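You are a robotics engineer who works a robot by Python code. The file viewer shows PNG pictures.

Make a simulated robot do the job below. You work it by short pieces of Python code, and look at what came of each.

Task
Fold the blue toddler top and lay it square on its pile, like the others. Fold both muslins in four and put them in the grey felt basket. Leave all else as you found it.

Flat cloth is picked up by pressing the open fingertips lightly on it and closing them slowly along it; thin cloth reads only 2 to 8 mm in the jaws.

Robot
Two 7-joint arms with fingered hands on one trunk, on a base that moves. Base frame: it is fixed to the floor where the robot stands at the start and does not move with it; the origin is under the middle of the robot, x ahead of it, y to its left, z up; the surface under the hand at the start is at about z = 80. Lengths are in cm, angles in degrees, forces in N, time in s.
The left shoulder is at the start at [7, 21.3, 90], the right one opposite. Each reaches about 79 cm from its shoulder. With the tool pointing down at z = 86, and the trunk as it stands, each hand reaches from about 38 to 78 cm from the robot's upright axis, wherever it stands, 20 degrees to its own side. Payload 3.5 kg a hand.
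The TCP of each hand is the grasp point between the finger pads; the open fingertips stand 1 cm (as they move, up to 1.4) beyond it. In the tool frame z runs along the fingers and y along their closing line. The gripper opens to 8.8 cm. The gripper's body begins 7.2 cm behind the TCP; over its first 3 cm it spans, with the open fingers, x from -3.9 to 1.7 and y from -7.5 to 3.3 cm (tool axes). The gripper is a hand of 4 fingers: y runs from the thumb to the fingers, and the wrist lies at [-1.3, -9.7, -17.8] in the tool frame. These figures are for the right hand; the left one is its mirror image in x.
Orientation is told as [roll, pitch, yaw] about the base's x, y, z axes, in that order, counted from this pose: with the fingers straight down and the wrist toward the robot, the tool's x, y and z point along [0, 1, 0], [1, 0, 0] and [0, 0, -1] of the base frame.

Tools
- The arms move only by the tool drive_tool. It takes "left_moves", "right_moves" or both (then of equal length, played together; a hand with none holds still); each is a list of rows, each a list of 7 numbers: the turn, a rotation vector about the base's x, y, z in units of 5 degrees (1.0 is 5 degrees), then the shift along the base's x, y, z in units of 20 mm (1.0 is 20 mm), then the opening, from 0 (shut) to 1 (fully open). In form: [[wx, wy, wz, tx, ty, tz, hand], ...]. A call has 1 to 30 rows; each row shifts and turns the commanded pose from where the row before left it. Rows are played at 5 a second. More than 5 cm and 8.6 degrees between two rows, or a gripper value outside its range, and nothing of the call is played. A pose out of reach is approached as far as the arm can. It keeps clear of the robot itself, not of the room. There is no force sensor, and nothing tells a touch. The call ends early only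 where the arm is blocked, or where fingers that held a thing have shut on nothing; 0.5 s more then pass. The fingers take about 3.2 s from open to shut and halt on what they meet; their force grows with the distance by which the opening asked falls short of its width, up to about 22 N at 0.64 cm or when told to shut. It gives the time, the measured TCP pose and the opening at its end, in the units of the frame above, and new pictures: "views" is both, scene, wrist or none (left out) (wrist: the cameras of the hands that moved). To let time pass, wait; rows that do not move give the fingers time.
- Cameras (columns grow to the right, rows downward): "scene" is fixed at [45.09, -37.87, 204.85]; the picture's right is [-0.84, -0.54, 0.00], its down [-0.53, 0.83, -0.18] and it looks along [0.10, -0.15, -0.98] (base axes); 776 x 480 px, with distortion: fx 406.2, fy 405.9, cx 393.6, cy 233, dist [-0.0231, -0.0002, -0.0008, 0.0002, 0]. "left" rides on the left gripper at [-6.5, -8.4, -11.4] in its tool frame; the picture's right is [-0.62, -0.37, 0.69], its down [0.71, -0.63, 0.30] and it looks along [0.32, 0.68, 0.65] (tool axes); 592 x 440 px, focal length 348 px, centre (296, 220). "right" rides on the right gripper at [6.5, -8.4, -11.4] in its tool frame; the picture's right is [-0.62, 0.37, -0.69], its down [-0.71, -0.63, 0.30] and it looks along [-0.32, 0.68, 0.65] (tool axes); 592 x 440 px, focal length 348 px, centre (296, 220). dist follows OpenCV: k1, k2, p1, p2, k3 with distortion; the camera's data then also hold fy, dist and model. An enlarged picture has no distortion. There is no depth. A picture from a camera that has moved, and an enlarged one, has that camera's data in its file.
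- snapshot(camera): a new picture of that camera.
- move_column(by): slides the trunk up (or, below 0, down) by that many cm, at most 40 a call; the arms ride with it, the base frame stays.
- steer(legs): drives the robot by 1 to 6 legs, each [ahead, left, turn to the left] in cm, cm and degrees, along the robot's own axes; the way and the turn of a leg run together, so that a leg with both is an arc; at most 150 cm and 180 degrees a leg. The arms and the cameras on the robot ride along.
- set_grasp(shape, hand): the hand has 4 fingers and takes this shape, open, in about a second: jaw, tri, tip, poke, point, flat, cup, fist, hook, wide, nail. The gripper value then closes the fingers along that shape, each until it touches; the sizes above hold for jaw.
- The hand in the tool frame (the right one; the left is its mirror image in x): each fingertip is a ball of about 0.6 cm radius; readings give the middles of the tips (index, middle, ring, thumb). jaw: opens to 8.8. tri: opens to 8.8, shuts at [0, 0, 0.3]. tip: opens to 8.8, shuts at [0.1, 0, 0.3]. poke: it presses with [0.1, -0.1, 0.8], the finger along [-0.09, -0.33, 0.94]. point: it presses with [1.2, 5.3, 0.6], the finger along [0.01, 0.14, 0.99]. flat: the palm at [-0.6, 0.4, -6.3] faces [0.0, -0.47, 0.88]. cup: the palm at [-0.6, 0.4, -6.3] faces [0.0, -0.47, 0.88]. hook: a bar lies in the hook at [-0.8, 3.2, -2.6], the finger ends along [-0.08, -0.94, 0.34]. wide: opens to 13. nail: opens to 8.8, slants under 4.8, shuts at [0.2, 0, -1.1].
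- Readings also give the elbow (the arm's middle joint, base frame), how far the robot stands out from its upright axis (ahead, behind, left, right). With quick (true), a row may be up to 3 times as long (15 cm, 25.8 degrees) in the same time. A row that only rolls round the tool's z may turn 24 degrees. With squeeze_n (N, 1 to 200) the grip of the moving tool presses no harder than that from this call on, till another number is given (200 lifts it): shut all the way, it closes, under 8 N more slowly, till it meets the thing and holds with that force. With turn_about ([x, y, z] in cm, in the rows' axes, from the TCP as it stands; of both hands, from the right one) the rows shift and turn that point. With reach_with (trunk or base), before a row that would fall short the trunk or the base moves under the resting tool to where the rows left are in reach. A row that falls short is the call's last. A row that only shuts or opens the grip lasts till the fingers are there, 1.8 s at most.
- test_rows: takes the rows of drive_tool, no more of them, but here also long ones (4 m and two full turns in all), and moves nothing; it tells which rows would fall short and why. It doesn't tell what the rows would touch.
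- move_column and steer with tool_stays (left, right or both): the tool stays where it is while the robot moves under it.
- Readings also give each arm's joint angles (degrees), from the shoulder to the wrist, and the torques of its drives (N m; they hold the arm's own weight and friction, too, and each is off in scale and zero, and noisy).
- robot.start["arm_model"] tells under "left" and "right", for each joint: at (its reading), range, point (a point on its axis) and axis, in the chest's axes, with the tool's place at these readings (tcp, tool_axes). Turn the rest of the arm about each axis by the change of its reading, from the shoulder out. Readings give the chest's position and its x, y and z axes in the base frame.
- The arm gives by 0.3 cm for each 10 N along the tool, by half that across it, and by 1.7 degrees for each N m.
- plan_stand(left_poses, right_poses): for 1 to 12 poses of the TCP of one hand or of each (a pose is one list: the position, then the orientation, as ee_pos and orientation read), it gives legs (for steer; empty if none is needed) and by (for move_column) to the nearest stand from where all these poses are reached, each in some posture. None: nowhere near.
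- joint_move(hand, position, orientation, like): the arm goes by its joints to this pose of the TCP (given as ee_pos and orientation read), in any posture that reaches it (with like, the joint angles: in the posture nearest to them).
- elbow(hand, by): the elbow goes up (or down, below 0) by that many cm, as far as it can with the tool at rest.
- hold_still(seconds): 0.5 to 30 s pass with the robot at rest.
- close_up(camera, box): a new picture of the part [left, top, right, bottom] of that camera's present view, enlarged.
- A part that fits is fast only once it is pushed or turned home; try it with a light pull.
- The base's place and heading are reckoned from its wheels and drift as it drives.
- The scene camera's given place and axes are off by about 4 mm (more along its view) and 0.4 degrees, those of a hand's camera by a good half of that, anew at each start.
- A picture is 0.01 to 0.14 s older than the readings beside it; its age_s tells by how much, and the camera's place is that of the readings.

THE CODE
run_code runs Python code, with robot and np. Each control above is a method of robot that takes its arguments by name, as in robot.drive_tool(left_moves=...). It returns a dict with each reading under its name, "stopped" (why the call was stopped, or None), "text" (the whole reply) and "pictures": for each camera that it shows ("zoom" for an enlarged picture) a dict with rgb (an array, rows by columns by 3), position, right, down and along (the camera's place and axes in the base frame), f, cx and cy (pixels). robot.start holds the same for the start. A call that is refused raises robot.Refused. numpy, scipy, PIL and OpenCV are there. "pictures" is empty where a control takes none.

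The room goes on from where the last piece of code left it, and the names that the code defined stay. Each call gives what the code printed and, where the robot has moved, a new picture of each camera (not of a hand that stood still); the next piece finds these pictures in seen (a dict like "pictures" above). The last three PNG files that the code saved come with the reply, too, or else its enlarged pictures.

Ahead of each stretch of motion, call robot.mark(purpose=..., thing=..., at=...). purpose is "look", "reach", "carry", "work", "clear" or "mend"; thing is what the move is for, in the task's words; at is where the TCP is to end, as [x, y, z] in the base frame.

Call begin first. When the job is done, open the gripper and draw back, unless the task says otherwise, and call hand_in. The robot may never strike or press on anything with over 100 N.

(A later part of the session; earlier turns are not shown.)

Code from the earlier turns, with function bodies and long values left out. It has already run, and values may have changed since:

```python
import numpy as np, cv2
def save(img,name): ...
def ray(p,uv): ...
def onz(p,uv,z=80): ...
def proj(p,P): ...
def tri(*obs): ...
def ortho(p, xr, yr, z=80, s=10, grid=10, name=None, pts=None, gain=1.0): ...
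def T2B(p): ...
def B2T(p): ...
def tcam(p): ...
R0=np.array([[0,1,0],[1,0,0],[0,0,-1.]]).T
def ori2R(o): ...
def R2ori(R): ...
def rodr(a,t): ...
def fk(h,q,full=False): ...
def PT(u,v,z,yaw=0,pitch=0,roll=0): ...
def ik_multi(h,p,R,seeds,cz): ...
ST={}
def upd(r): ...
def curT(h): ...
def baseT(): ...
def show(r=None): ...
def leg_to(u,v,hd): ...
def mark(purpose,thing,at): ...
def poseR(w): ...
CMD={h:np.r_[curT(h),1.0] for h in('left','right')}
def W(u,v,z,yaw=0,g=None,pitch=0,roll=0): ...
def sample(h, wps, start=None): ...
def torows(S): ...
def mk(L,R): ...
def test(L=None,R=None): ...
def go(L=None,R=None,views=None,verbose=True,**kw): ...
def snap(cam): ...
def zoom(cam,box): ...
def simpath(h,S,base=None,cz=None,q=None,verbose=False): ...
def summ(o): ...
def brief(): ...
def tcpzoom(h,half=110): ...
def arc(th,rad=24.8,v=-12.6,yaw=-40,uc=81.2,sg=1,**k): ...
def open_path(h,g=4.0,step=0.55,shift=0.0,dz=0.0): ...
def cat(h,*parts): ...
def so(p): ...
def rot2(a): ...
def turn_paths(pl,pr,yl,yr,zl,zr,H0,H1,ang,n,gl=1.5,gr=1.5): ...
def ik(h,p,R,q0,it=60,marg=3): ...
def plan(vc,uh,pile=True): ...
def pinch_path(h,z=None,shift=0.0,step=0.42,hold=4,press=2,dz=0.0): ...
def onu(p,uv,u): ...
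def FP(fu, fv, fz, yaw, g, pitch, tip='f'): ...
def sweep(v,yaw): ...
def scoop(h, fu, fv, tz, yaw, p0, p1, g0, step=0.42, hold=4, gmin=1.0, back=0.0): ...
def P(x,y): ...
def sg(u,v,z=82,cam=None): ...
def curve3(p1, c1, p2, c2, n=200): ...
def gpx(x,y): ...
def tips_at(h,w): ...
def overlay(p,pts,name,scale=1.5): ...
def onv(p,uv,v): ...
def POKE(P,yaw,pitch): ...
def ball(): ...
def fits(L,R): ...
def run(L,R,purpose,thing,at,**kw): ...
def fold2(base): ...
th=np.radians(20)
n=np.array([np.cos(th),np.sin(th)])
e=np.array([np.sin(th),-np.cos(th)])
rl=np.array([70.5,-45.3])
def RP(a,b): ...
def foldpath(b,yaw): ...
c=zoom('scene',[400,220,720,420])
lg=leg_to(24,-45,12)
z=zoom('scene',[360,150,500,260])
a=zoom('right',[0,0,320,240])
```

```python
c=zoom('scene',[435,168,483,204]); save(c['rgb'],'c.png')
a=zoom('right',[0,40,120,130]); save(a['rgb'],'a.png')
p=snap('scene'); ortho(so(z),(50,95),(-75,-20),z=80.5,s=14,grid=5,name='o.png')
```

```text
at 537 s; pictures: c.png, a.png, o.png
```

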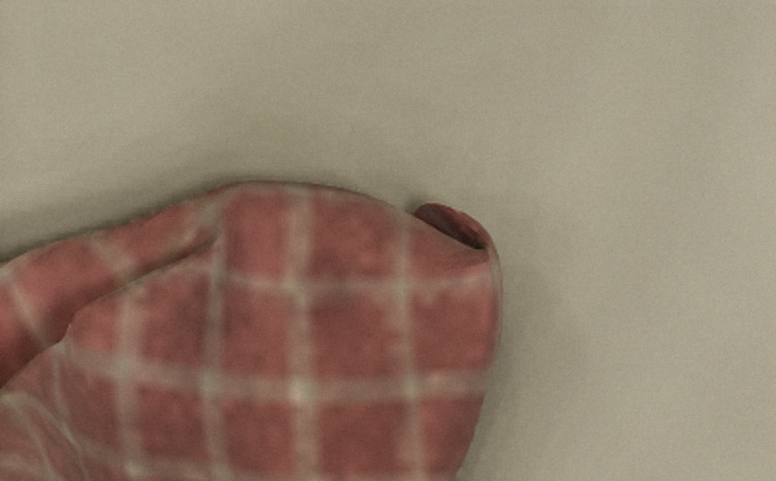

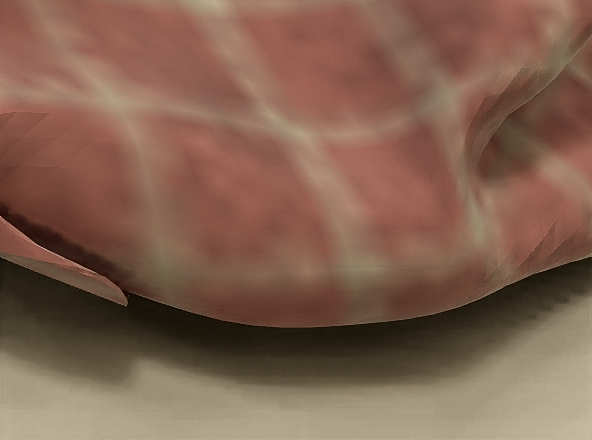

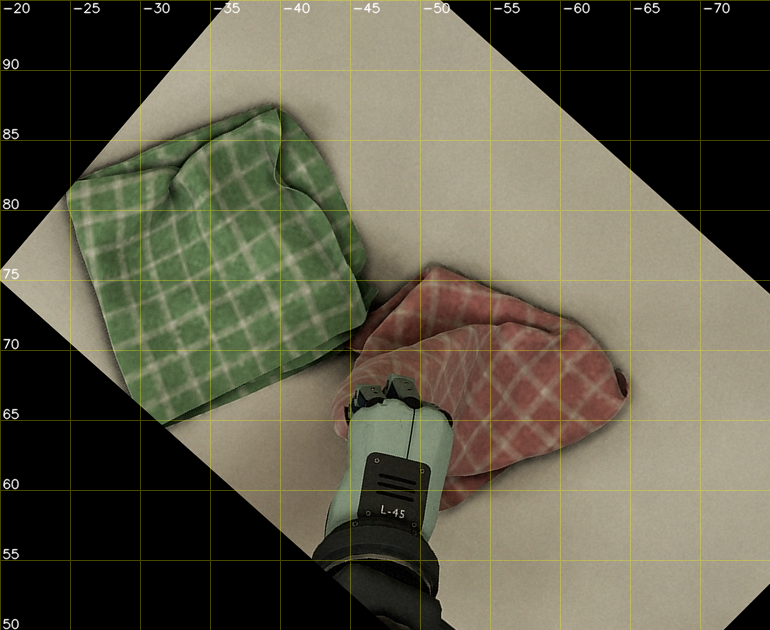

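```python
print(tri((so(c),(415,207)),(a,(128,303))))
mark('carry','red muslin',[62.2,-43.5,108])
r=upd(robot.move_column(by=4,tool_stays='right'))
print(ST['stopped'],baseT(),curT('left'),curT('right'),ST['chest position'])
for h in CMD: CMD[h][:6]=curT(h)
z=zoom('scene',[390,160,490,235]); save(z['rgb'],'z.png')
a=zoom('right',[0,0,200,150]); save(a['rgb'],'a.png')
ortho(so(z),(50,95),(-75,-20),z=80.5,s=14,grid=5,name='o.png')
```

```text
(array([ 68.75, -63.73,  81.22]), [0.35, 0.35])
None [ 23.70229976 -45.0661013   12.2       ] [ 62.19814723 -43.49596511 108.         -12.7        -15.2          0.1       ] [ 82.0834616  -75.74643445  97.05        70.1         -0.1         -0.2       ] [11.3, -49.8, 113.91]
at 538 s; pictures: scene, left, z.png, a.png, o.png
```

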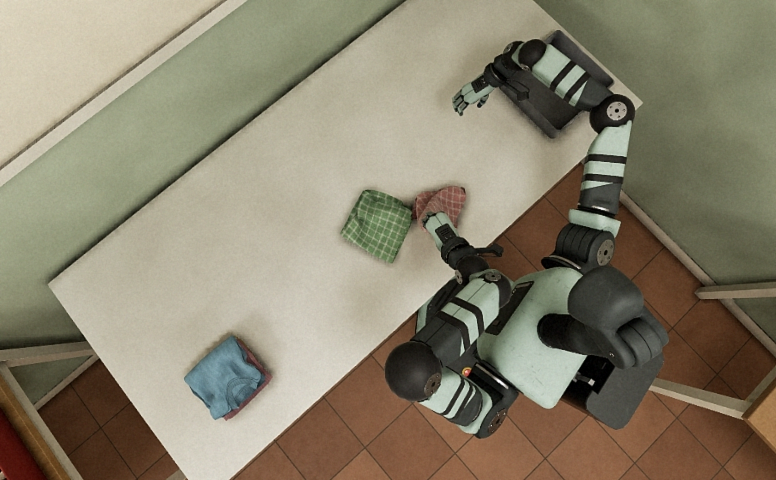

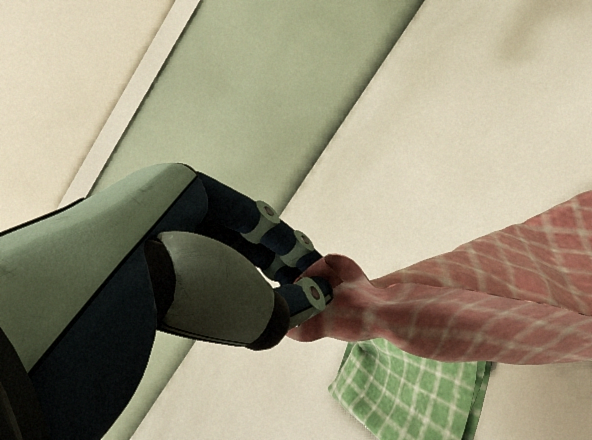

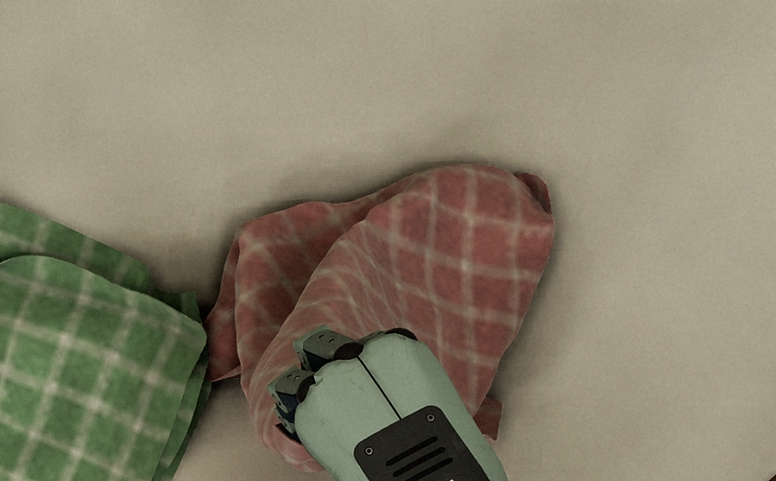

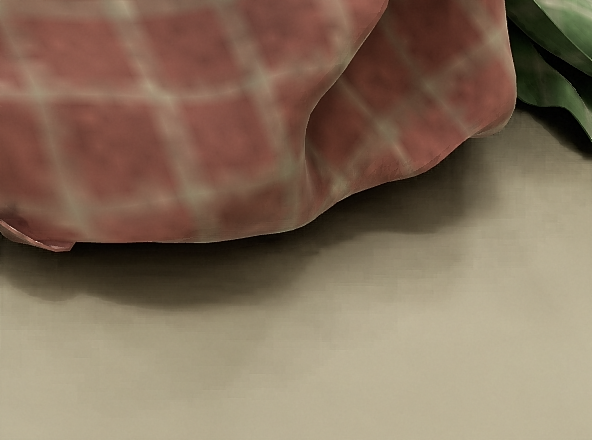

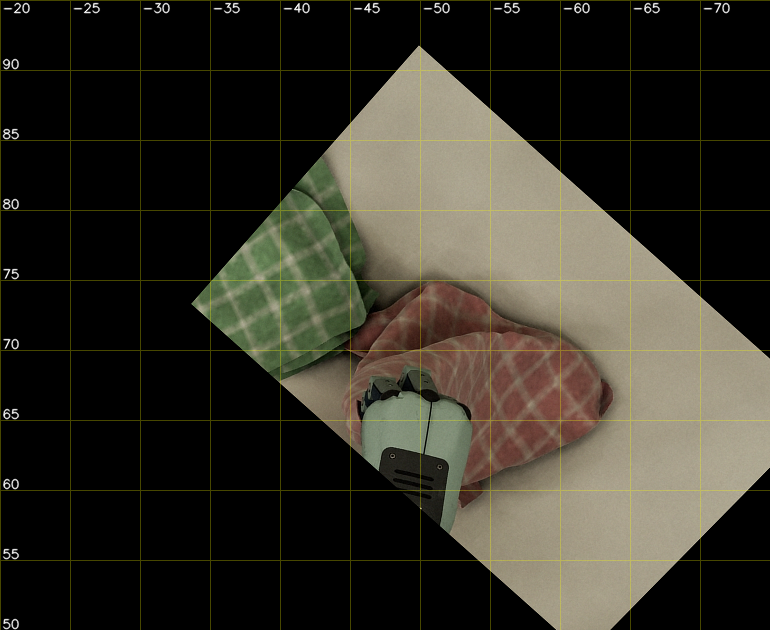

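```python
r=run(None,[(12,W(67,-66,90,22,4.5,0))],'reach','red muslin',[66.5,-62,81])
pr=snap('right'); save(pr['rgb'],'r.png')
uv=proj(pr,[66.5,-62,81.5]); print(uv)
x,y=np.ravel(uv)[:2]
a=zoom('right',[int(max(0,x-120)),int(max(0,y-90)),int(max(0,x-120))+240,int(max(0,y-90))+180]); save(a['rgb'],'a.png')
```

```text
right_moves 12 max step cm 2.4 deg 6.0
every row is in reach
right fingertips at the last pose, as now bent (base frame): [[49.6, -80.8, 89.7], [49.7, -82.2, 89.7], [49.9, -83.6, 90.0], [43.8, -81.9, 89.8]]
t 541.1 base [ 23.7 -45.1  12.2] chest z 113.86
  left [ 62.19 -43.51 108.   -12.7  -15.2    0.1 ] gap 0.6 q [142.6, 6.7, 84.0, 130.6, 67.4, 11.9, 15.8] tau [8.46, 3.63, 3.09, -5.16, 0.53, 0.84, 0.15] elb [ 44. -18. 137.]
     tips [[-0.49, 0.72, 0.27], [0.94, 0.78, 0.34], [2.27, 0.25, 0.07], [0.02, -0.36, 0.03]]
  right [ 66.96 -66.02  89.99  21.7    0.     0.1 ] gap 4.55 q [135.6, 90.4, 45.7, 141.9, 61.8, 23.1, -53.9] tau [6.47, -5.19, 4.55, -0.08, -0.71, 0.3, 0.0] elb [ 44. -92. 114.]
     tips [[0.49, 2.89, 0.31], [-0.91, 2.9, 0.32], [-2.29, 2.93, 0.01], [0.03, -3.0, 0.17]]
  err right [-0.04 -0.02 -0.01 -0.3   0.    0.1 ]
[146.86447941 253.25965434]
at 541 s; pictures: scene, right, r.png, a.png
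```

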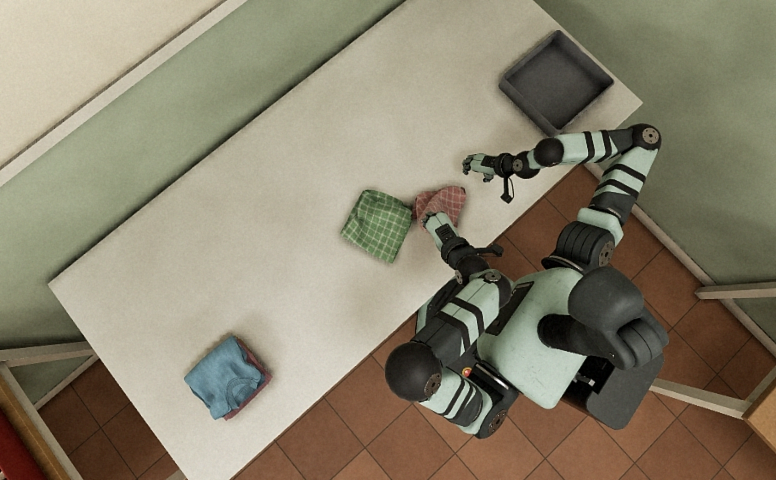

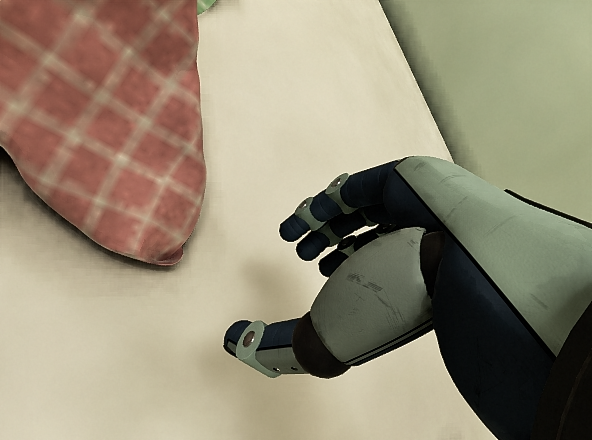

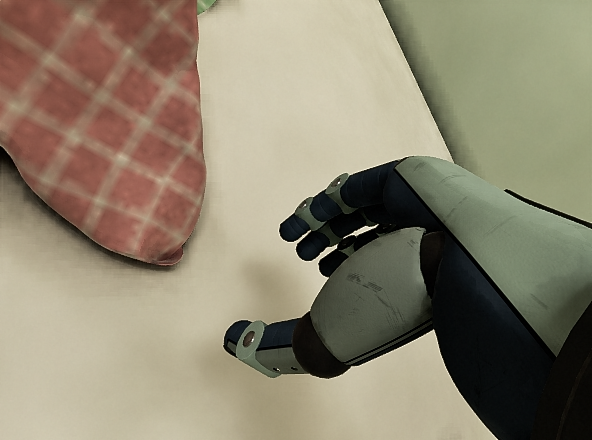

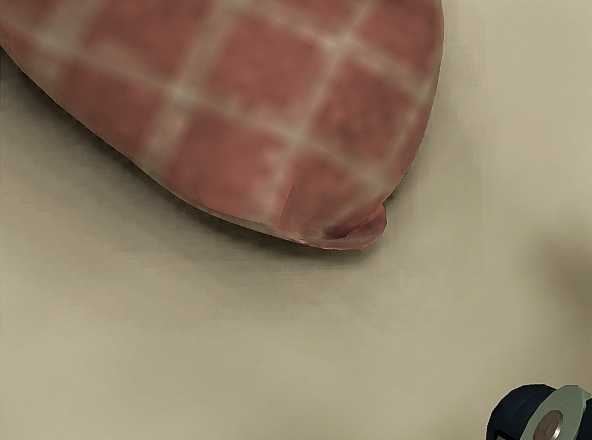

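```python
a=zoom('right',[110,205,210,280]); save(a['rgb'],'a.png')
c=zoom('scene',[440,174,480,204]); save(c['rgb'],'c.png')
ortho(pr,(56,78),(-70,-48),z=81.3,s=30,grid=2,name='o.png')
```

```text
at 541 s; pictures: a.png, c.png, o.png
```

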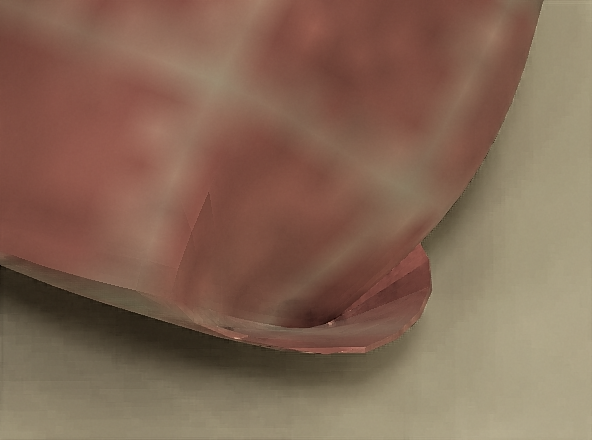

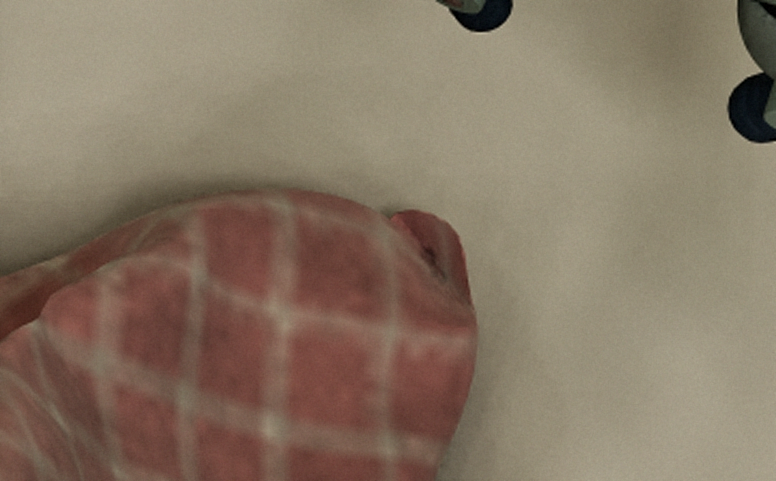

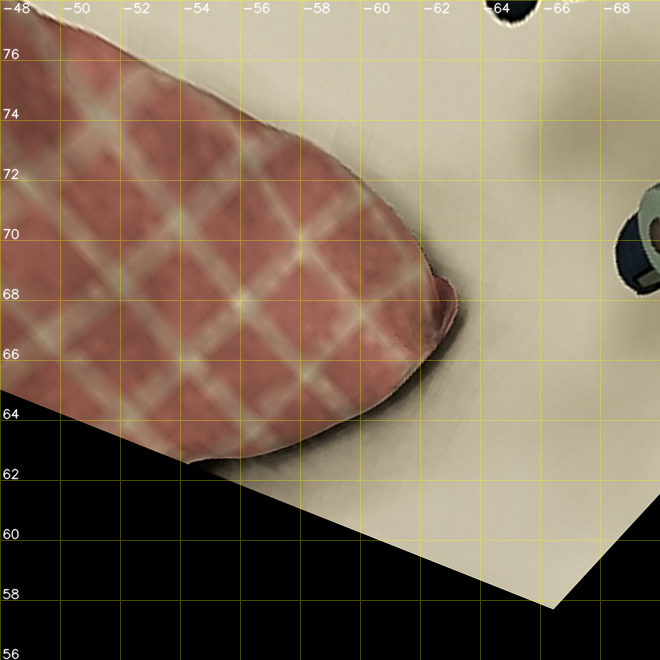

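```python
b=zoom('left',[272,160,592,400]); save(b['rgb'],'b.png')
a=zoom('right',[0,0,260,280]); save(a['rgb'],'a.png')
c=zoom('scene',[405,178,475,232]); 
im=np.clip(c['rgb'].astype(float)*1.5,0,255).astype(np.uint8); save(im,'c.png')
```

```text
at 541 s; pictures: b.png, a.png, c.png
```

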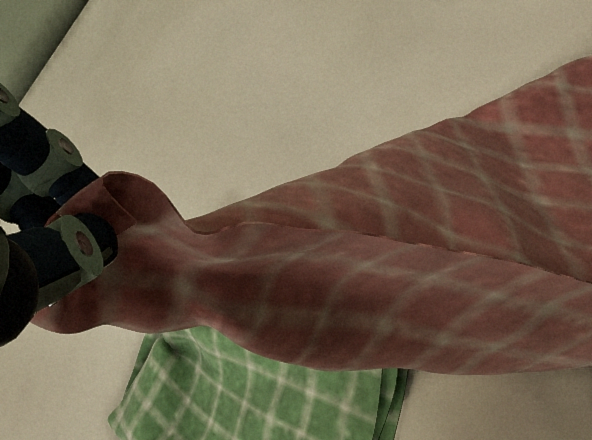

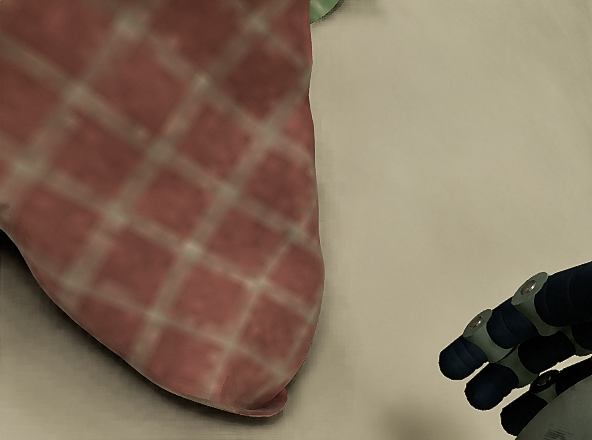

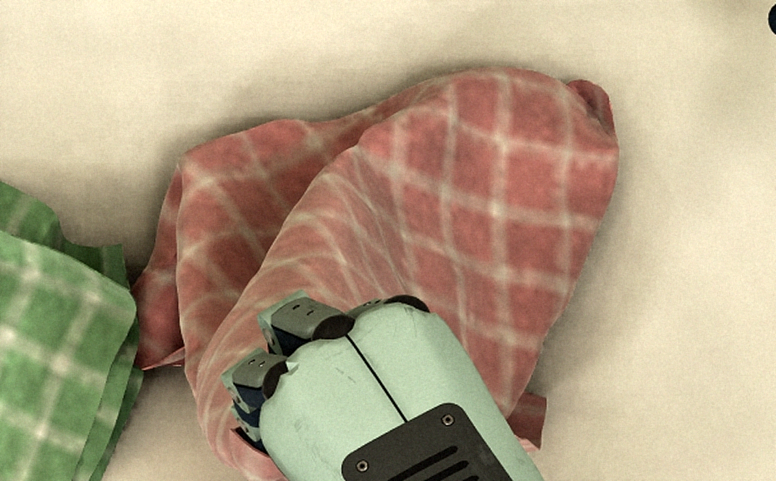

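```python
def campose(h,w):
    R=poseR(w)
    R=R.as_matrix() if hasattr(R,'as_matrix') else R
    return R
print(poseR(CMD['left']).as_matrix(), R0)
def camat(h,w):
    R=poseR(w).as_matrix()
    if abs(R[2,2])<0.3 or R[2,2]>0: R=R@R0
    s=-1 if h=='left' else 1
    pos=w[:3]+R@np.array([6.5*s,-8.4,-11.4])
    if h=='left': ri,dn,al=[-0.62,-0.37,0.69],[0.71,-0.63,0.30],[0.32,0.68,0.65]
    else: ri,dn,al=[-0.62,0.37,-0.69],[-0.71,-0.63,0.30],[-0.32,0.68,0.65]
    return pos,R@np.array(ri),R@np.array(dn),R@np.array(al)
def hproj(h,w,P):
    pos,ri,dn,al=camat(h,w); d=np.array(P,float)-pos
    return np.round([296+348*(d@ri)/(d@al),220+348*(d@dn)/(d@al)])
print(hproj('right',CMD['right'],[66.5,-62,81.5]))
for yaw in (-13,-35):
  for pitch,roll in ((-15,0),(5,0),(15,0),(5,-20),(-5,-25),(10,-30)):
    w=W(62.2,-43.5,108,yaw,0,pitch,roll)
    print(yaw,pitch,roll,[hproj('left',w,P).tolist() for P in ([59,-53,81],[68,-63,81],[60,-45,81])],np.round(camat('left',w)[0],0),summ(simpath('left',sample('left',[(4,w)]))))
```

```text
[[ 0.94140693  0.21939946 -0.25615792]
 [-0.21215521  0.97563366  0.05593858]
 [ 0.26218918  0.00168427  0.96501502]] [[ 0.  1.  0.]
 [ 1.  0.  0.]
 [ 0.  0. -1.]]
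[147. 252.]
-13 -15 0 [[707.0, 345.0], [649.0, 186.0], [610.0, 420.0]] [ 50. -47. 117.] maxerr 0.0 bad [] qmin [143.   7.  81. 130.  64.  12.  14.] qmax [144.   7.  83. 130.  66.  12.  15.]
-13 5 0 [[582.0, 253.0], [546.0, 122.0], [514.0, 318.0]] [ 54. -48. 120.] maxerr 0.0 bad [] qmin [141.   6.  81. 113.  63. -13.  -2.] qmax [143.   8.  83. 130.  66.  12.  15.]
-13 15 0 [[535.0, 217.0], [505.0, 92.0], [476.0, 279.0]] [ 56. -49. 121.] maxerr 0.0 bad [] qmin [139.   3.  79. 103.  64. -25.  -9.] qmax [143.   8.  83. 130.  66.  12.  15.]
-13 5 -20 [[498.0, 324.0], [483.0, 208.0], [435.0, 374.0]] [ 55. -44. 122.] maxerr 0.0 bad [] qmin [131.   7.  83. 119.  54.  -7.   2.] qmax [143.  21.  84. 130.  66.  12.  15.]
-13 -5 -25 [[514.0, 382.0], [496.0, 260.0], [446.0, 436.0]] [ 53. -42. 120.] maxerr 0.0 bad [] qmin [128.   7.  83. 128.  49.   7.   3.] qmax [143.  27.  84. 130.  66.  12.  15.]
-13 10 -30 [[443.0, 333.0], [439.0, 225.0], [382.0, 377.0]] [ 56. -42. 122.] maxerr 0.0 bad [] qmin [125.   7.  83. 118.  50. -11.   2.] qmax [143.  26.  84. 130.  66.  12.  15.]
-35 -15 0 [[645.0, 307.0], [547.0, 196.0], [606.0, 405.0]] [ 49. -42. 117.] maxerr 0.0 bad [] qmin [132.   7.  82. 130.  50.  12. -21.] qmax [143.  23.  83. 131.  66.  15.  15.]
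-35 5 0 [[541.0, 227.0], [464.0, 133.0], [511.0, 306.0]] [ 52. -45. 120.] maxerr 0.0 bad [] qmin [135.   7.  82. 113.  56. -14. -26.] qmax [143.  14.  83. 130.  66.  12.  15.]
-35 15 0 [[499.0, 194.0], [428.0, 102.0], [474.0, 269.0]] [ 54. -46. 121.] maxerr 0.0 bad [] qmin [136.   7.  80. 103.  59. -26. -31.] qmax [143.  12.  83. 130.  66.  12.  15.]
-35 5 -20 [[468.0, 295.0], [416.0, 201.0], [434.0, 364.0]] [ 55. -41. 122.] maxerr 0.0 bad [] qmin [125.   7.  83. 112.  47. -18. -25.] qmax [143.  24.  84. 130.  66.  12.  15.]
-35 -5 -25 [[481.0, 349.0], [427.0, 250.0], [445.0, 423.0]] [ 54. -39. 120.] maxerr 0.0 bad [] qmin [120.   7.  83. 120.  39.  -9. -26.] qmax [143.  32.  84. 130.  66.  12.  15.]
-35 10 -30 [[419.0, 304.0], [379.0, 210.0], [382.0, 366.0]] [ 57. -40. 122.] maxerr 0.0 bad [] qmin [121.   7.  83. 108.  45. -26. -23.] qmax [143.  26.  84. 130.  66.  12.  15.]
at 541 s; pictures: none, as the robot has not moved
```

```python
r=run([(6,W(62.2,-43.5,108,-13,0,12,-5))],None,'look','red muslin',[62.2,-43.5,108])
pl=snap('left')
b=zoom('left',[332,70,592,380]); save(np.clip(b['rgb']*1.4,0,255).astype(np.uint8),'b.png')
```

```text
left_moves 6 max step cm 0.0 deg 6.7
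every row is in reach
left fingertips at the last pose, as now bent (base frame): [[48.5, -59.4, 107.6], [49.2, -58.2, 107.5], [49.5, -56.7, 107.7], [47.9, -58.5, 108.1]]
t 542.6 base [ 23.7 -45.1  12.2] chest z 113.86
  left [ 62.19 -43.59 108.05 -13.2   12.1   -5.1 ] gap 0.6 q [136.8, 8.6, 82.7, 108.6, 63.6, -19.5, -4.3] tau [9.87, 3.74, 3.68, -5.18, -0.01, 0.51, 0.07] elb [ 46. -17. 135.]
     tips [[-0.49, 0.72, 0.27], [0.94, 0.78, 0.34], [2.27, 0.25, 0.07], [-0.02, -0.22, -0.05]]
  right [ 67.01 -66.05  89.99  21.8    0.     0.1 ] gap 4.55 q [135.6, 90.5, 45.7, 141.8, 61.9, 23.0, -54.0] tau [7.04, -5.15, 4.59, 0.33, -0.73, 0.29, 0.07] elb [ 44. -92. 114.]
     tips [[0.49, 2.89, 0.31], [-0.91, 2.9, 0.32], [-2.29, 2.93, 0.01], [0.03, -3.0, 0.17]]
  err left [-0.01 -0.09  0.05 -0.2   0.1  -0.1 ]
at 543 s; pictures: scene, left, b.png
```

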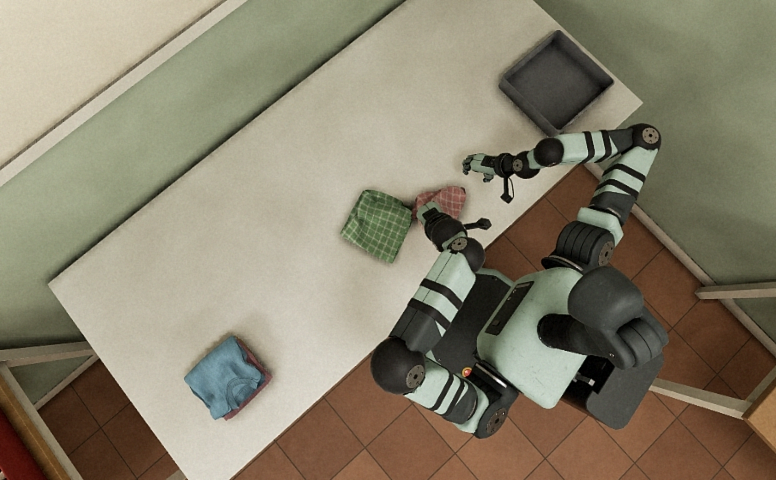

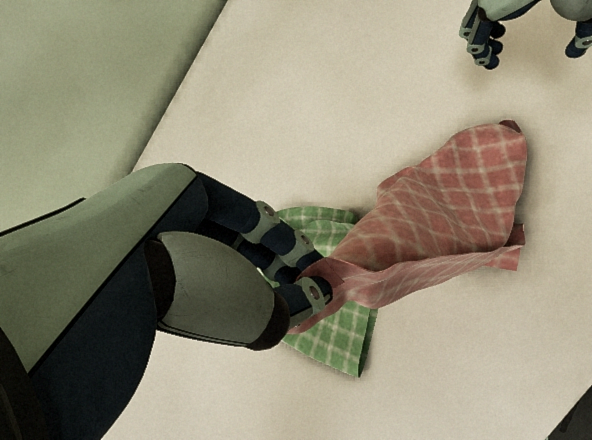

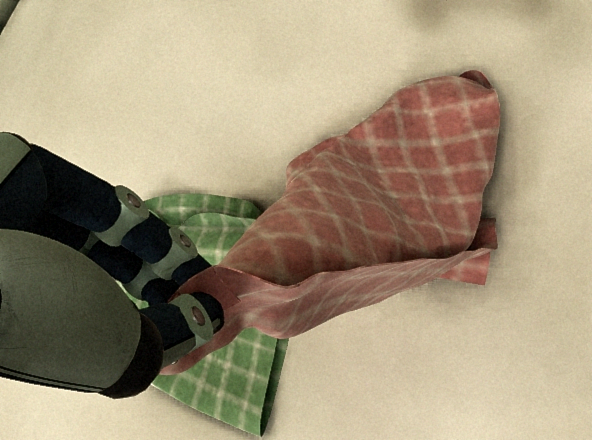

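```python
b=zoom('left',[440,200,560,290]); save(np.clip(b['rgb']*1.5,0,255).astype(np.uint8),'b.png')
b2=zoom('left',[290,190,540,340]); save(np.clip(b2['rgb']*1.5,0,255).astype(np.uint8),'b2.png')
c=zoom('scene',[405,178,475,232]); save(np.clip(c['rgb']*1.5,0,255).astype(np.uint8),'c.png')
for uv in ((518,270),(524,244),(523,224)):
    print(uv,[np.round(onz(pl,uv,zz),1).tolist() for zz in (80.5,82,84)])
```

```text
(518, 270) [[58.6, -50.8, 80.5], [58.5, -50.7, 82.0], [58.4, -50.5, 84.0]]
(524, 244) [[59.6, -53.3, 80.5], [59.5, -53.1, 82.0], [59.3, -52.8, 84.0]]
(523, 224) [[60.8, -55.0, 80.5], [60.6, -54.7, 82.0], [60.3, -54.3, 84.0]]
at 543 s; pictures: b.png, b2.png, c.png
```

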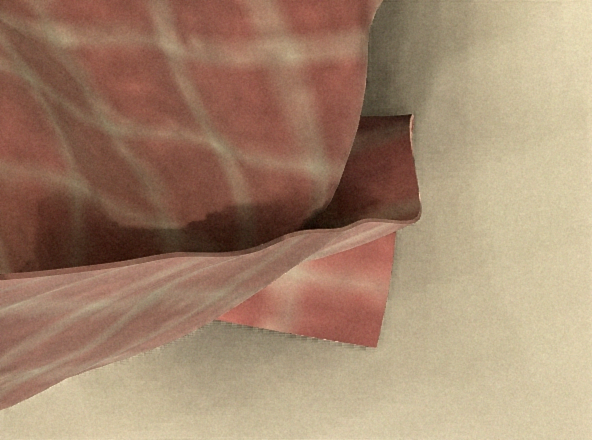

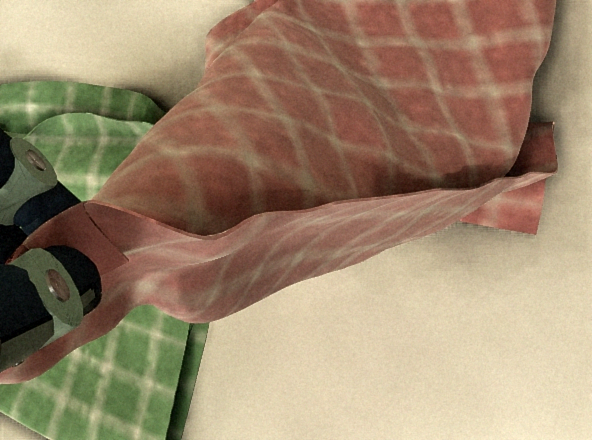

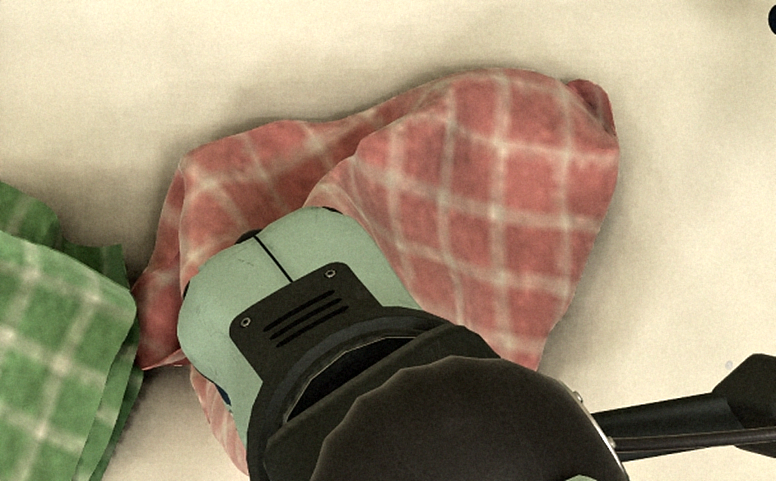

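```python
L=[(12,W(66,-51,113.5,-45,0,-8,0))]
R=[(12,W(74,-70,93,90,4.5,0))]
r=run(L,R,'reach','red muslin',[74,-70,93])
c=zoom('scene',[390,165,490,240]); save(np.clip(c['rgb']*1.4,0,255).astype(np.uint8),'c.png')
```

```text
left_moves 12 max step cm 1.2 deg 4.7
right_moves 12 max step cm 1.1 deg 8.4
every row is in reach
left fingertips at the last pose, as now bent (base frame): [[49.8, -67.7, 113.3], [51.0, -67.1, 113.4], [52.0, -66.0, 113.5], [49.7, -66.7, 113.5]]
right fingertips at the last pose, as now bent (base frame): [[52.7, -84.4, 92.7], [54.1, -84.8, 92.7], [55.4, -85.2, 93.0], [51.6, -90.2, 92.8]]
t 545.4 base [ 23.7 -45.1  12.2] chest z 113.77
  left [ 65.99 -51.04 113.52 -44.9   -8.1   -0.1 ] gap 0.57 q [135.4, 8.5, 85.0, 102.9, 46.7, -9.7, -34.5] tau [9.89, 3.92, 4.57, -5.72, -0.44, 0.67, 0.13] elb [ 46. -17. 135.]
     tips [[-0.49, 0.72, 0.27], [0.94, 0.78, 0.34], [2.27, 0.25, 0.07], [-0.03, -0.37, -0.02]]
  right [ 74.05 -70.06  93.    89.7   -0.4    0.  ] gap 4.55 q [132.2, 70.2, 41.4, 94.2, 55.2, -42.4, -136.0] tau [11.54, -5.37, 5.31, -1.07, -0.54, -0.28, 0.03] elb [ 51. -88. 120.]
     tips [[0.49, 2.89, 0.31], [-0.91, 2.9, 0.32], [-2.29, 2.93, 0.01], [0.03, -3.0, 0.17]]
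  err left [-0.01 -0.04  0.02  0.1  -0.1  -0.1 ]
  err right [ 0.05 -0.06  0.   -0.3  -0.4   0.  ]
at 546 s; pictures: scene, right, left, c.png
```

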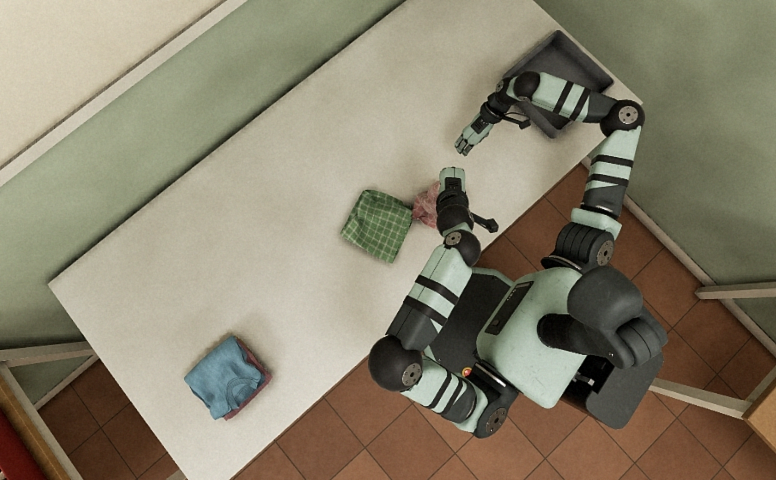

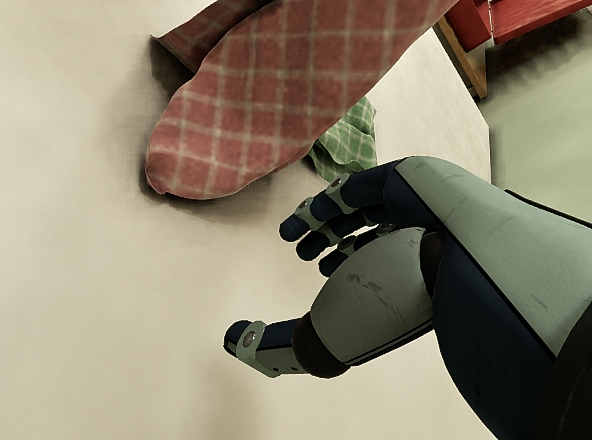

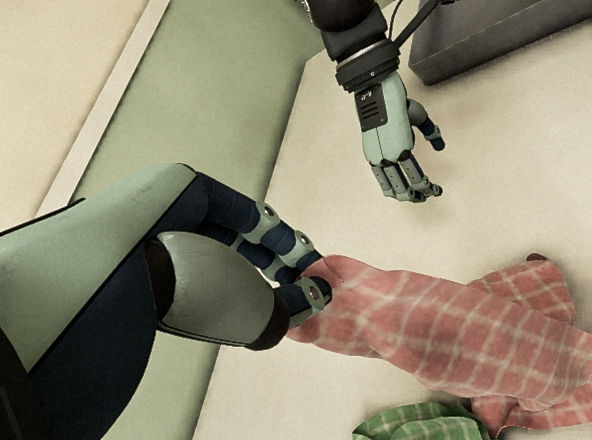

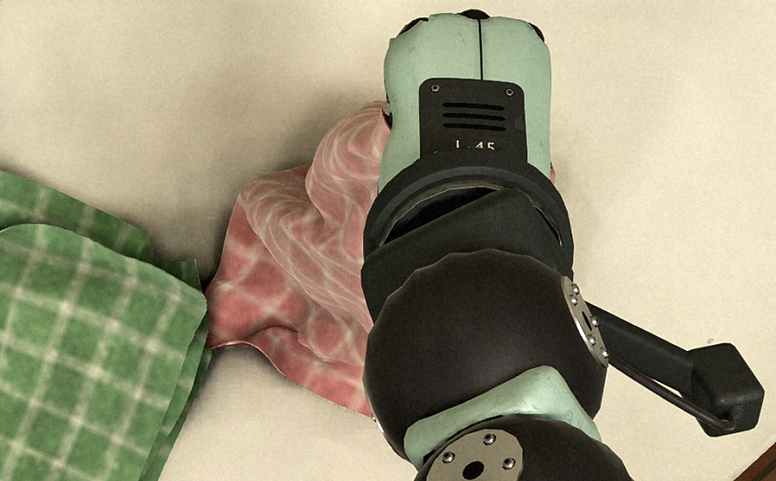

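```python
a=zoom('right',[120,0,460,255]); save(np.clip(a['rgb']*1.4,0,255).astype(np.uint8),'a.png')
a2=zoom('right',[130,130,270,235]); save(np.clip(a2['rgb']*1.5,0,255).astype(np.uint8),'a2.png')
b=zoom('left',[280,210,592,440]); save(np.clip(b['rgb']*1.3,0,255).astype(np.uint8),'b.png')
```

```text
at 547 s; pictures: a.png, a2.png, b.png
```

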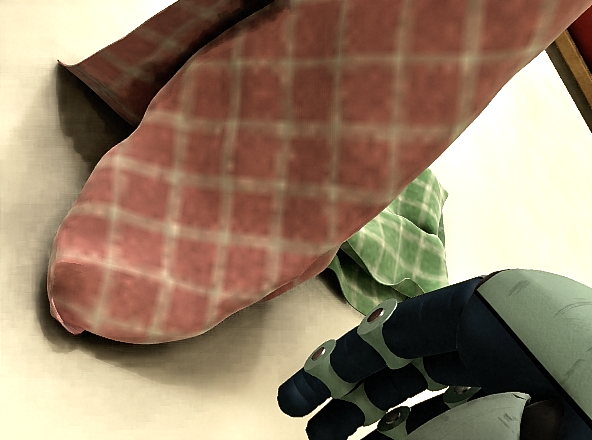

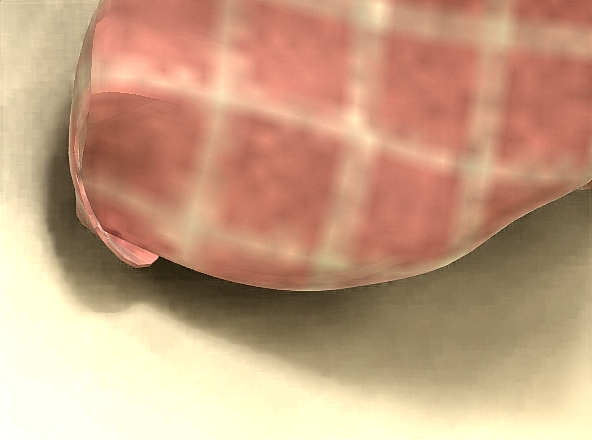

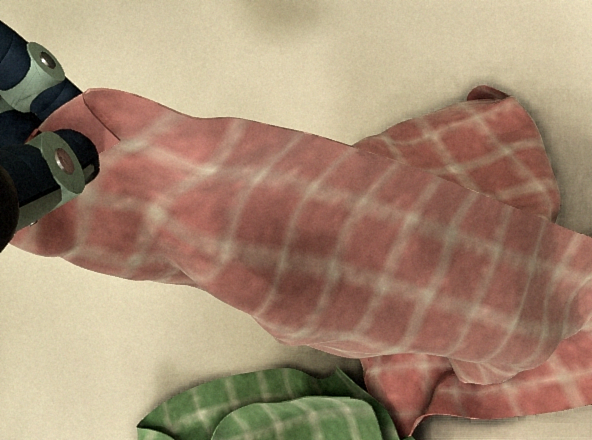

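```python
print('tip end',tri((a2,(155,258)),(b,(468,97))))
print('tip',tri((a2,(85,225)),(b,(500,92))))
print('P',onz(a,(58,62),81),onz(a,(58,62),82))
pr=snap('right'); pl=snap('left')
ortho(pr,(52,80),(-70,-40),z=81.5,s=22,grid=2,name='o.png')
ortho(pl,(52,80),(-70,-40),z=81.5,s=22,grid=2,name='o2.png')
```

```text
tip end (array([ 68.49, -63.18,  81.84]), [0.04, 0.04])
tip (array([ 67.18, -63.55,  81.51]), [0.12, 0.12])
P [ 58.28119487 -52.47326236  81.        ] [ 58.67678585 -53.58725328  82.        ]
at 547 s; pictures: o.png, o2.png
```

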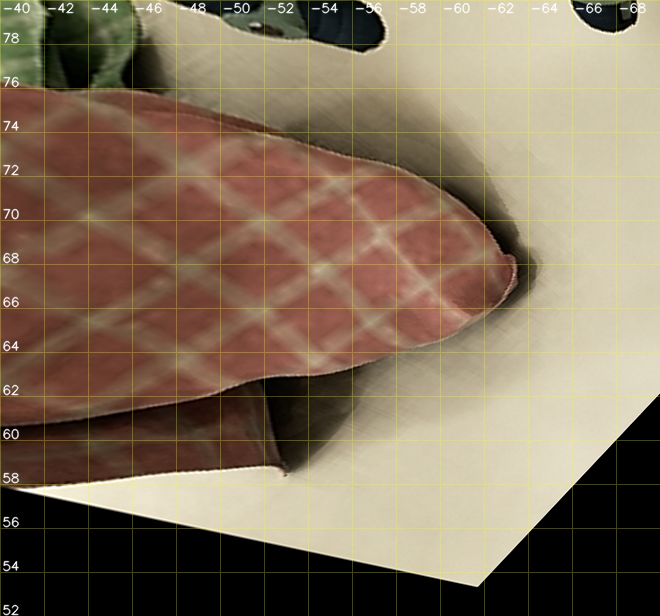

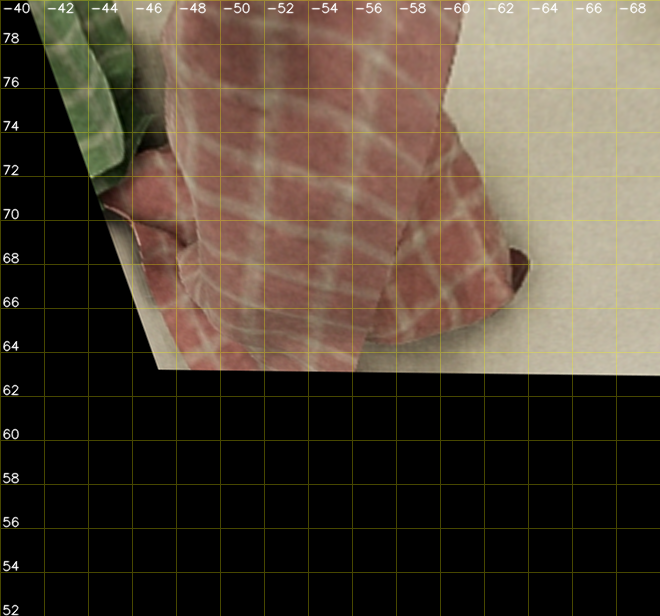

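```python
R=cat('right',[(7,W(68.5,-66,87,50,7.0,0)),(7,W(67.4,-61.3,81.1,25,7.2,0))])
r=run(None,R,'reach','red muslin',[67.4,-61.3,81.1])
if r is not None:
    pr=snap('right'); save(pr['rgb'],'r0.png')
    r=run(None,cat('right',lambda: pinch_path('right',z=81.0,shift=0.0,step=0.6,hold=3)),'reach','red muslin',[67.4,-61.3,81],squeeze_n=11)
```

```text
right_moves 14 max step cm 1.7 deg 7.6
every row is in reach
right fingertips at the last pose, as now bent (base frame): [[51.2, -76.2, 80.8], [51.4, -77.6, 80.8], [51.6, -79.0, 81.1], [45.4, -77.7, 80.9]]
t 550.0 base [ 23.7 -45.1  12.2] chest z 113.91
  left [ 65.93 -51.05 113.5  -44.9   -8.1   -0.1 ] gap 0.57 q [135.2, 8.4, 84.9, 102.9, 46.7, -9.5, -34.5] tau [10.32, 3.87, 4.38, -6.06, -0.44, 0.7, 0.09] elb [ 47. -17. 135.]
     tips [[-0.49, 0.72, 0.27], [0.94, 0.78, 0.34], [2.26, 0.41, 0.14], [-0.03, -0.37, -0.02]]
  right [ 67.35 -61.25  81.32  24.7   -0.3    0.2 ] gap 7.05 q [112.8, 72.5, 35.8, 134.8, 26.2, 38.4, -64.8] tau [7.42, -2.54, 3.4, 1.28, -0.47, -0.01, -0.01] elb [ 51. -89. 116.]
     tips [[0.5, 4.11, 0.46], [-0.87, 4.22, 0.29], [-2.25, 4.23, -0.01], [-0.04, -4.21, 0.17]]
  err right [-0.05  0.05  0.22 -0.3  -0.3   0.2 ]
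right_moves 17 max step cm 0.0 deg 0.0
every row is in reach
right fingertips at the last pose, as now bent (base frame): [[52.3, -76.0, 80.6], [52.7, -77.4, 80.7], [52.9, -78.8, 81.0], [44.2, -77.9, 80.8]]
t 554.9 base [ 23.7 -45.1  12.2] chest z 113.9
  left [ 65.99 -51.02 113.53 -44.8   -8.1   -0.2 ] gap 0.57 q [135.2, 8.4, 84.8, 102.7, 46.6, -9.6, -34.6] tau [10.49, 3.58, 4.51, -5.88, -0.42, 0.74, 0.1] elb [ 47. -17. 135.]
     tips [[-0.49, 0.72, 0.27], [0.94, 0.78, 0.34], [2.26, 0.41, 0.14], [-0.03, -0.37, -0.02]]
  right [ 67.42 -61.17  81.3   24.7   -0.3    0.3 ] gap 1.25 q [112.7, 72.6, 35.9, 134.6, 26.0, 38.2, -65.0] tau [6.81, -1.62, 2.23, 1.14, 0.33, -0.15, -0.16] elb [ 51. -89. 116.]
     tips [[0.47, 1.2, 0.36], [-0.97, 1.31, 0.18], [-2.31, 1.0, 0.01], [0.12, -0.3, -0.06]]
  err right [ 0.02  0.13  0.3  -0.3  -0.3   0.3 ]
at 555 s; pictures: scene, right, r0.png
```

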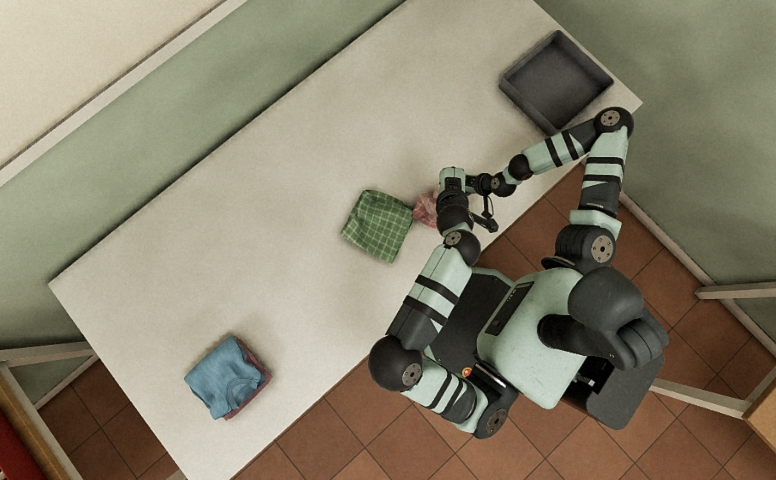

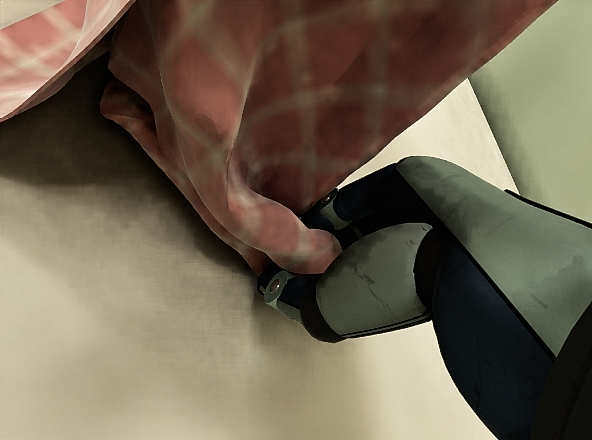

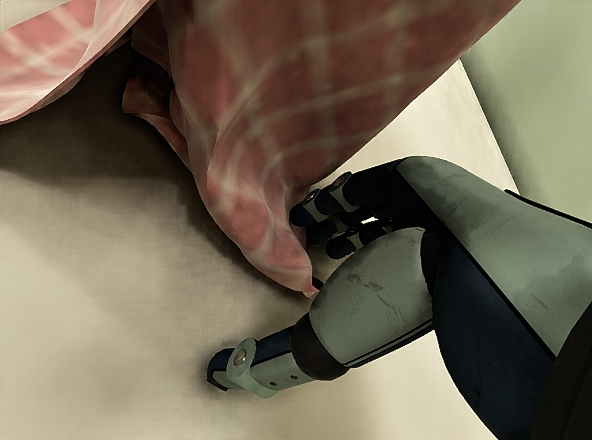

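```python
L=[(12,W(63.5,-49,112,-40,0,0,0))]
R=[(5,W(69.5,-64,86,35,0,0)),(9,W(79,-62,91,80,0,0))]
r=run(L,R,'work','red muslin',[79,-62,91])
c=zoom('scene',[390,150,500,240]); save(np.clip(c['rgb']*1.4,0,255).astype(np.uint8),'c.png')
```

```text
left_moves 14 max step cm 0.4 deg 1.2
right_moves 14 max step cm 1.6 deg 6.8
every row is in reach
left fingertips at the last pose, as now bent (base frame): [[48.0, -65.1, 111.7], [49.2, -64.4, 111.7], [50.1, -63.3, 111.9], [47.8, -64.0, 112.0]]
right fingertips at the last pose, as now bent (base frame): [[59.4, -79.7, 90.7], [60.8, -80.3, 90.8], [61.9, -81.1, 91.0], [59.1, -81.2, 91.0]]
t 558.4 base [ 23.7 -45.1  12.2] chest z 113.91
  left [ 63.53 -49.07 112.02 -40.2   -0.3    0.1 ] gap 0.57 q [138.2, 7.4, 84.9, 105.2, 52.5, -14.9, -28.2] tau [10.0, 3.8, 4.01, -6.02, -0.23, 0.68, 0.09] elb [ 46. -17. 136.]
     tips [[-0.49, 0.72, 0.27], [0.94, 0.78, 0.34], [2.26, 0.41, 0.14], [-0.08, -0.26, 0.11]]
  right [ 78.97 -62.05  91.06  80.2   -0.1    0.2 ] gap 1.15 q [123.1, 57.6, 40.9, 93.5, 32.9, -34.3, -110.8] tau [14.35, -3.57, 4.91, -1.91, -0.8, -0.2, -0.05] elb [ 56. -84. 122.]
     tips [[0.52, 1.05, 0.3], [-1.05, 1.23, 0.17], [-2.29, 0.93, 0.02], [0.17, -0.16, 0.02]]
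  err left [ 0.03 -0.07  0.02 -0.2  -0.3   0.1 ]
  err right [-0.03 -0.05  0.06  0.2  -0.1   0.2 ]
at 559 s; pictures: scene, right, left, c.png
```

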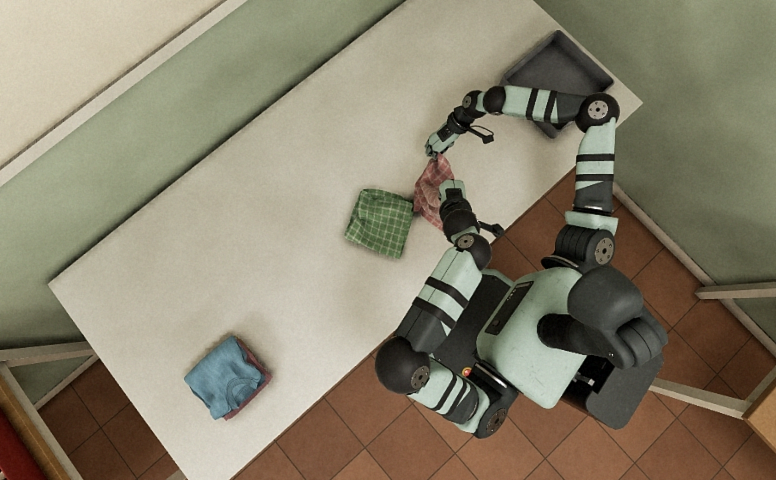

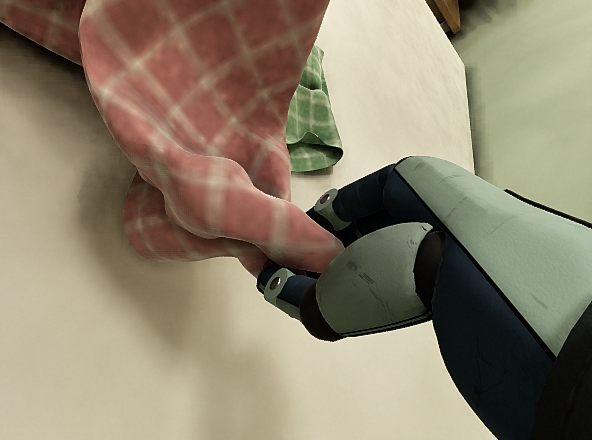

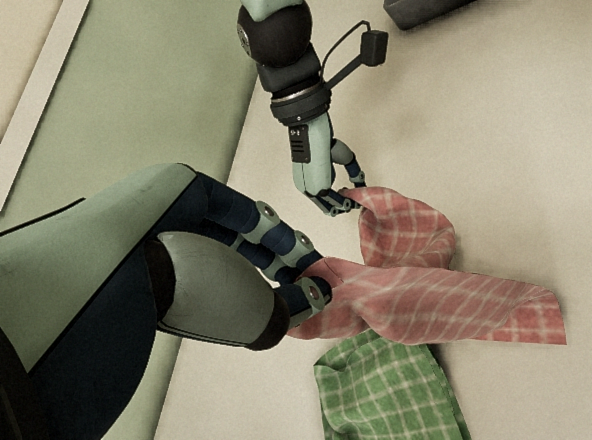

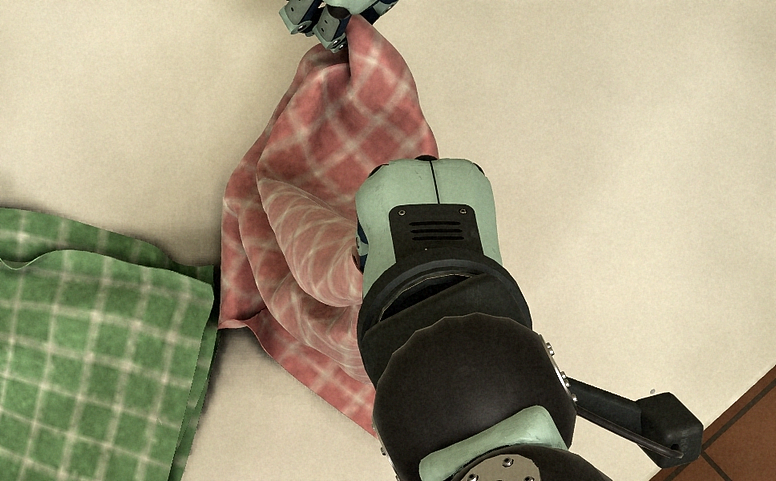

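```python
a=zoom('right',[40,60,360,300]); save(np.clip(a['rgb']*1.4,0,255).astype(np.uint8),'a.png')
b=zoom('left',[330,170,592,366]); save(np.clip(b['rgb']*1.3,0,255).astype(np.uint8),'b.png')
z=zoom('scene',[330,140,500,270])
ortho(so(z),(50,95),(-75,-20),z=80.5,s=14,grid=5,name='o.png')
```

```text
at 559 s; pictures: a.png, b.png, o.png
```

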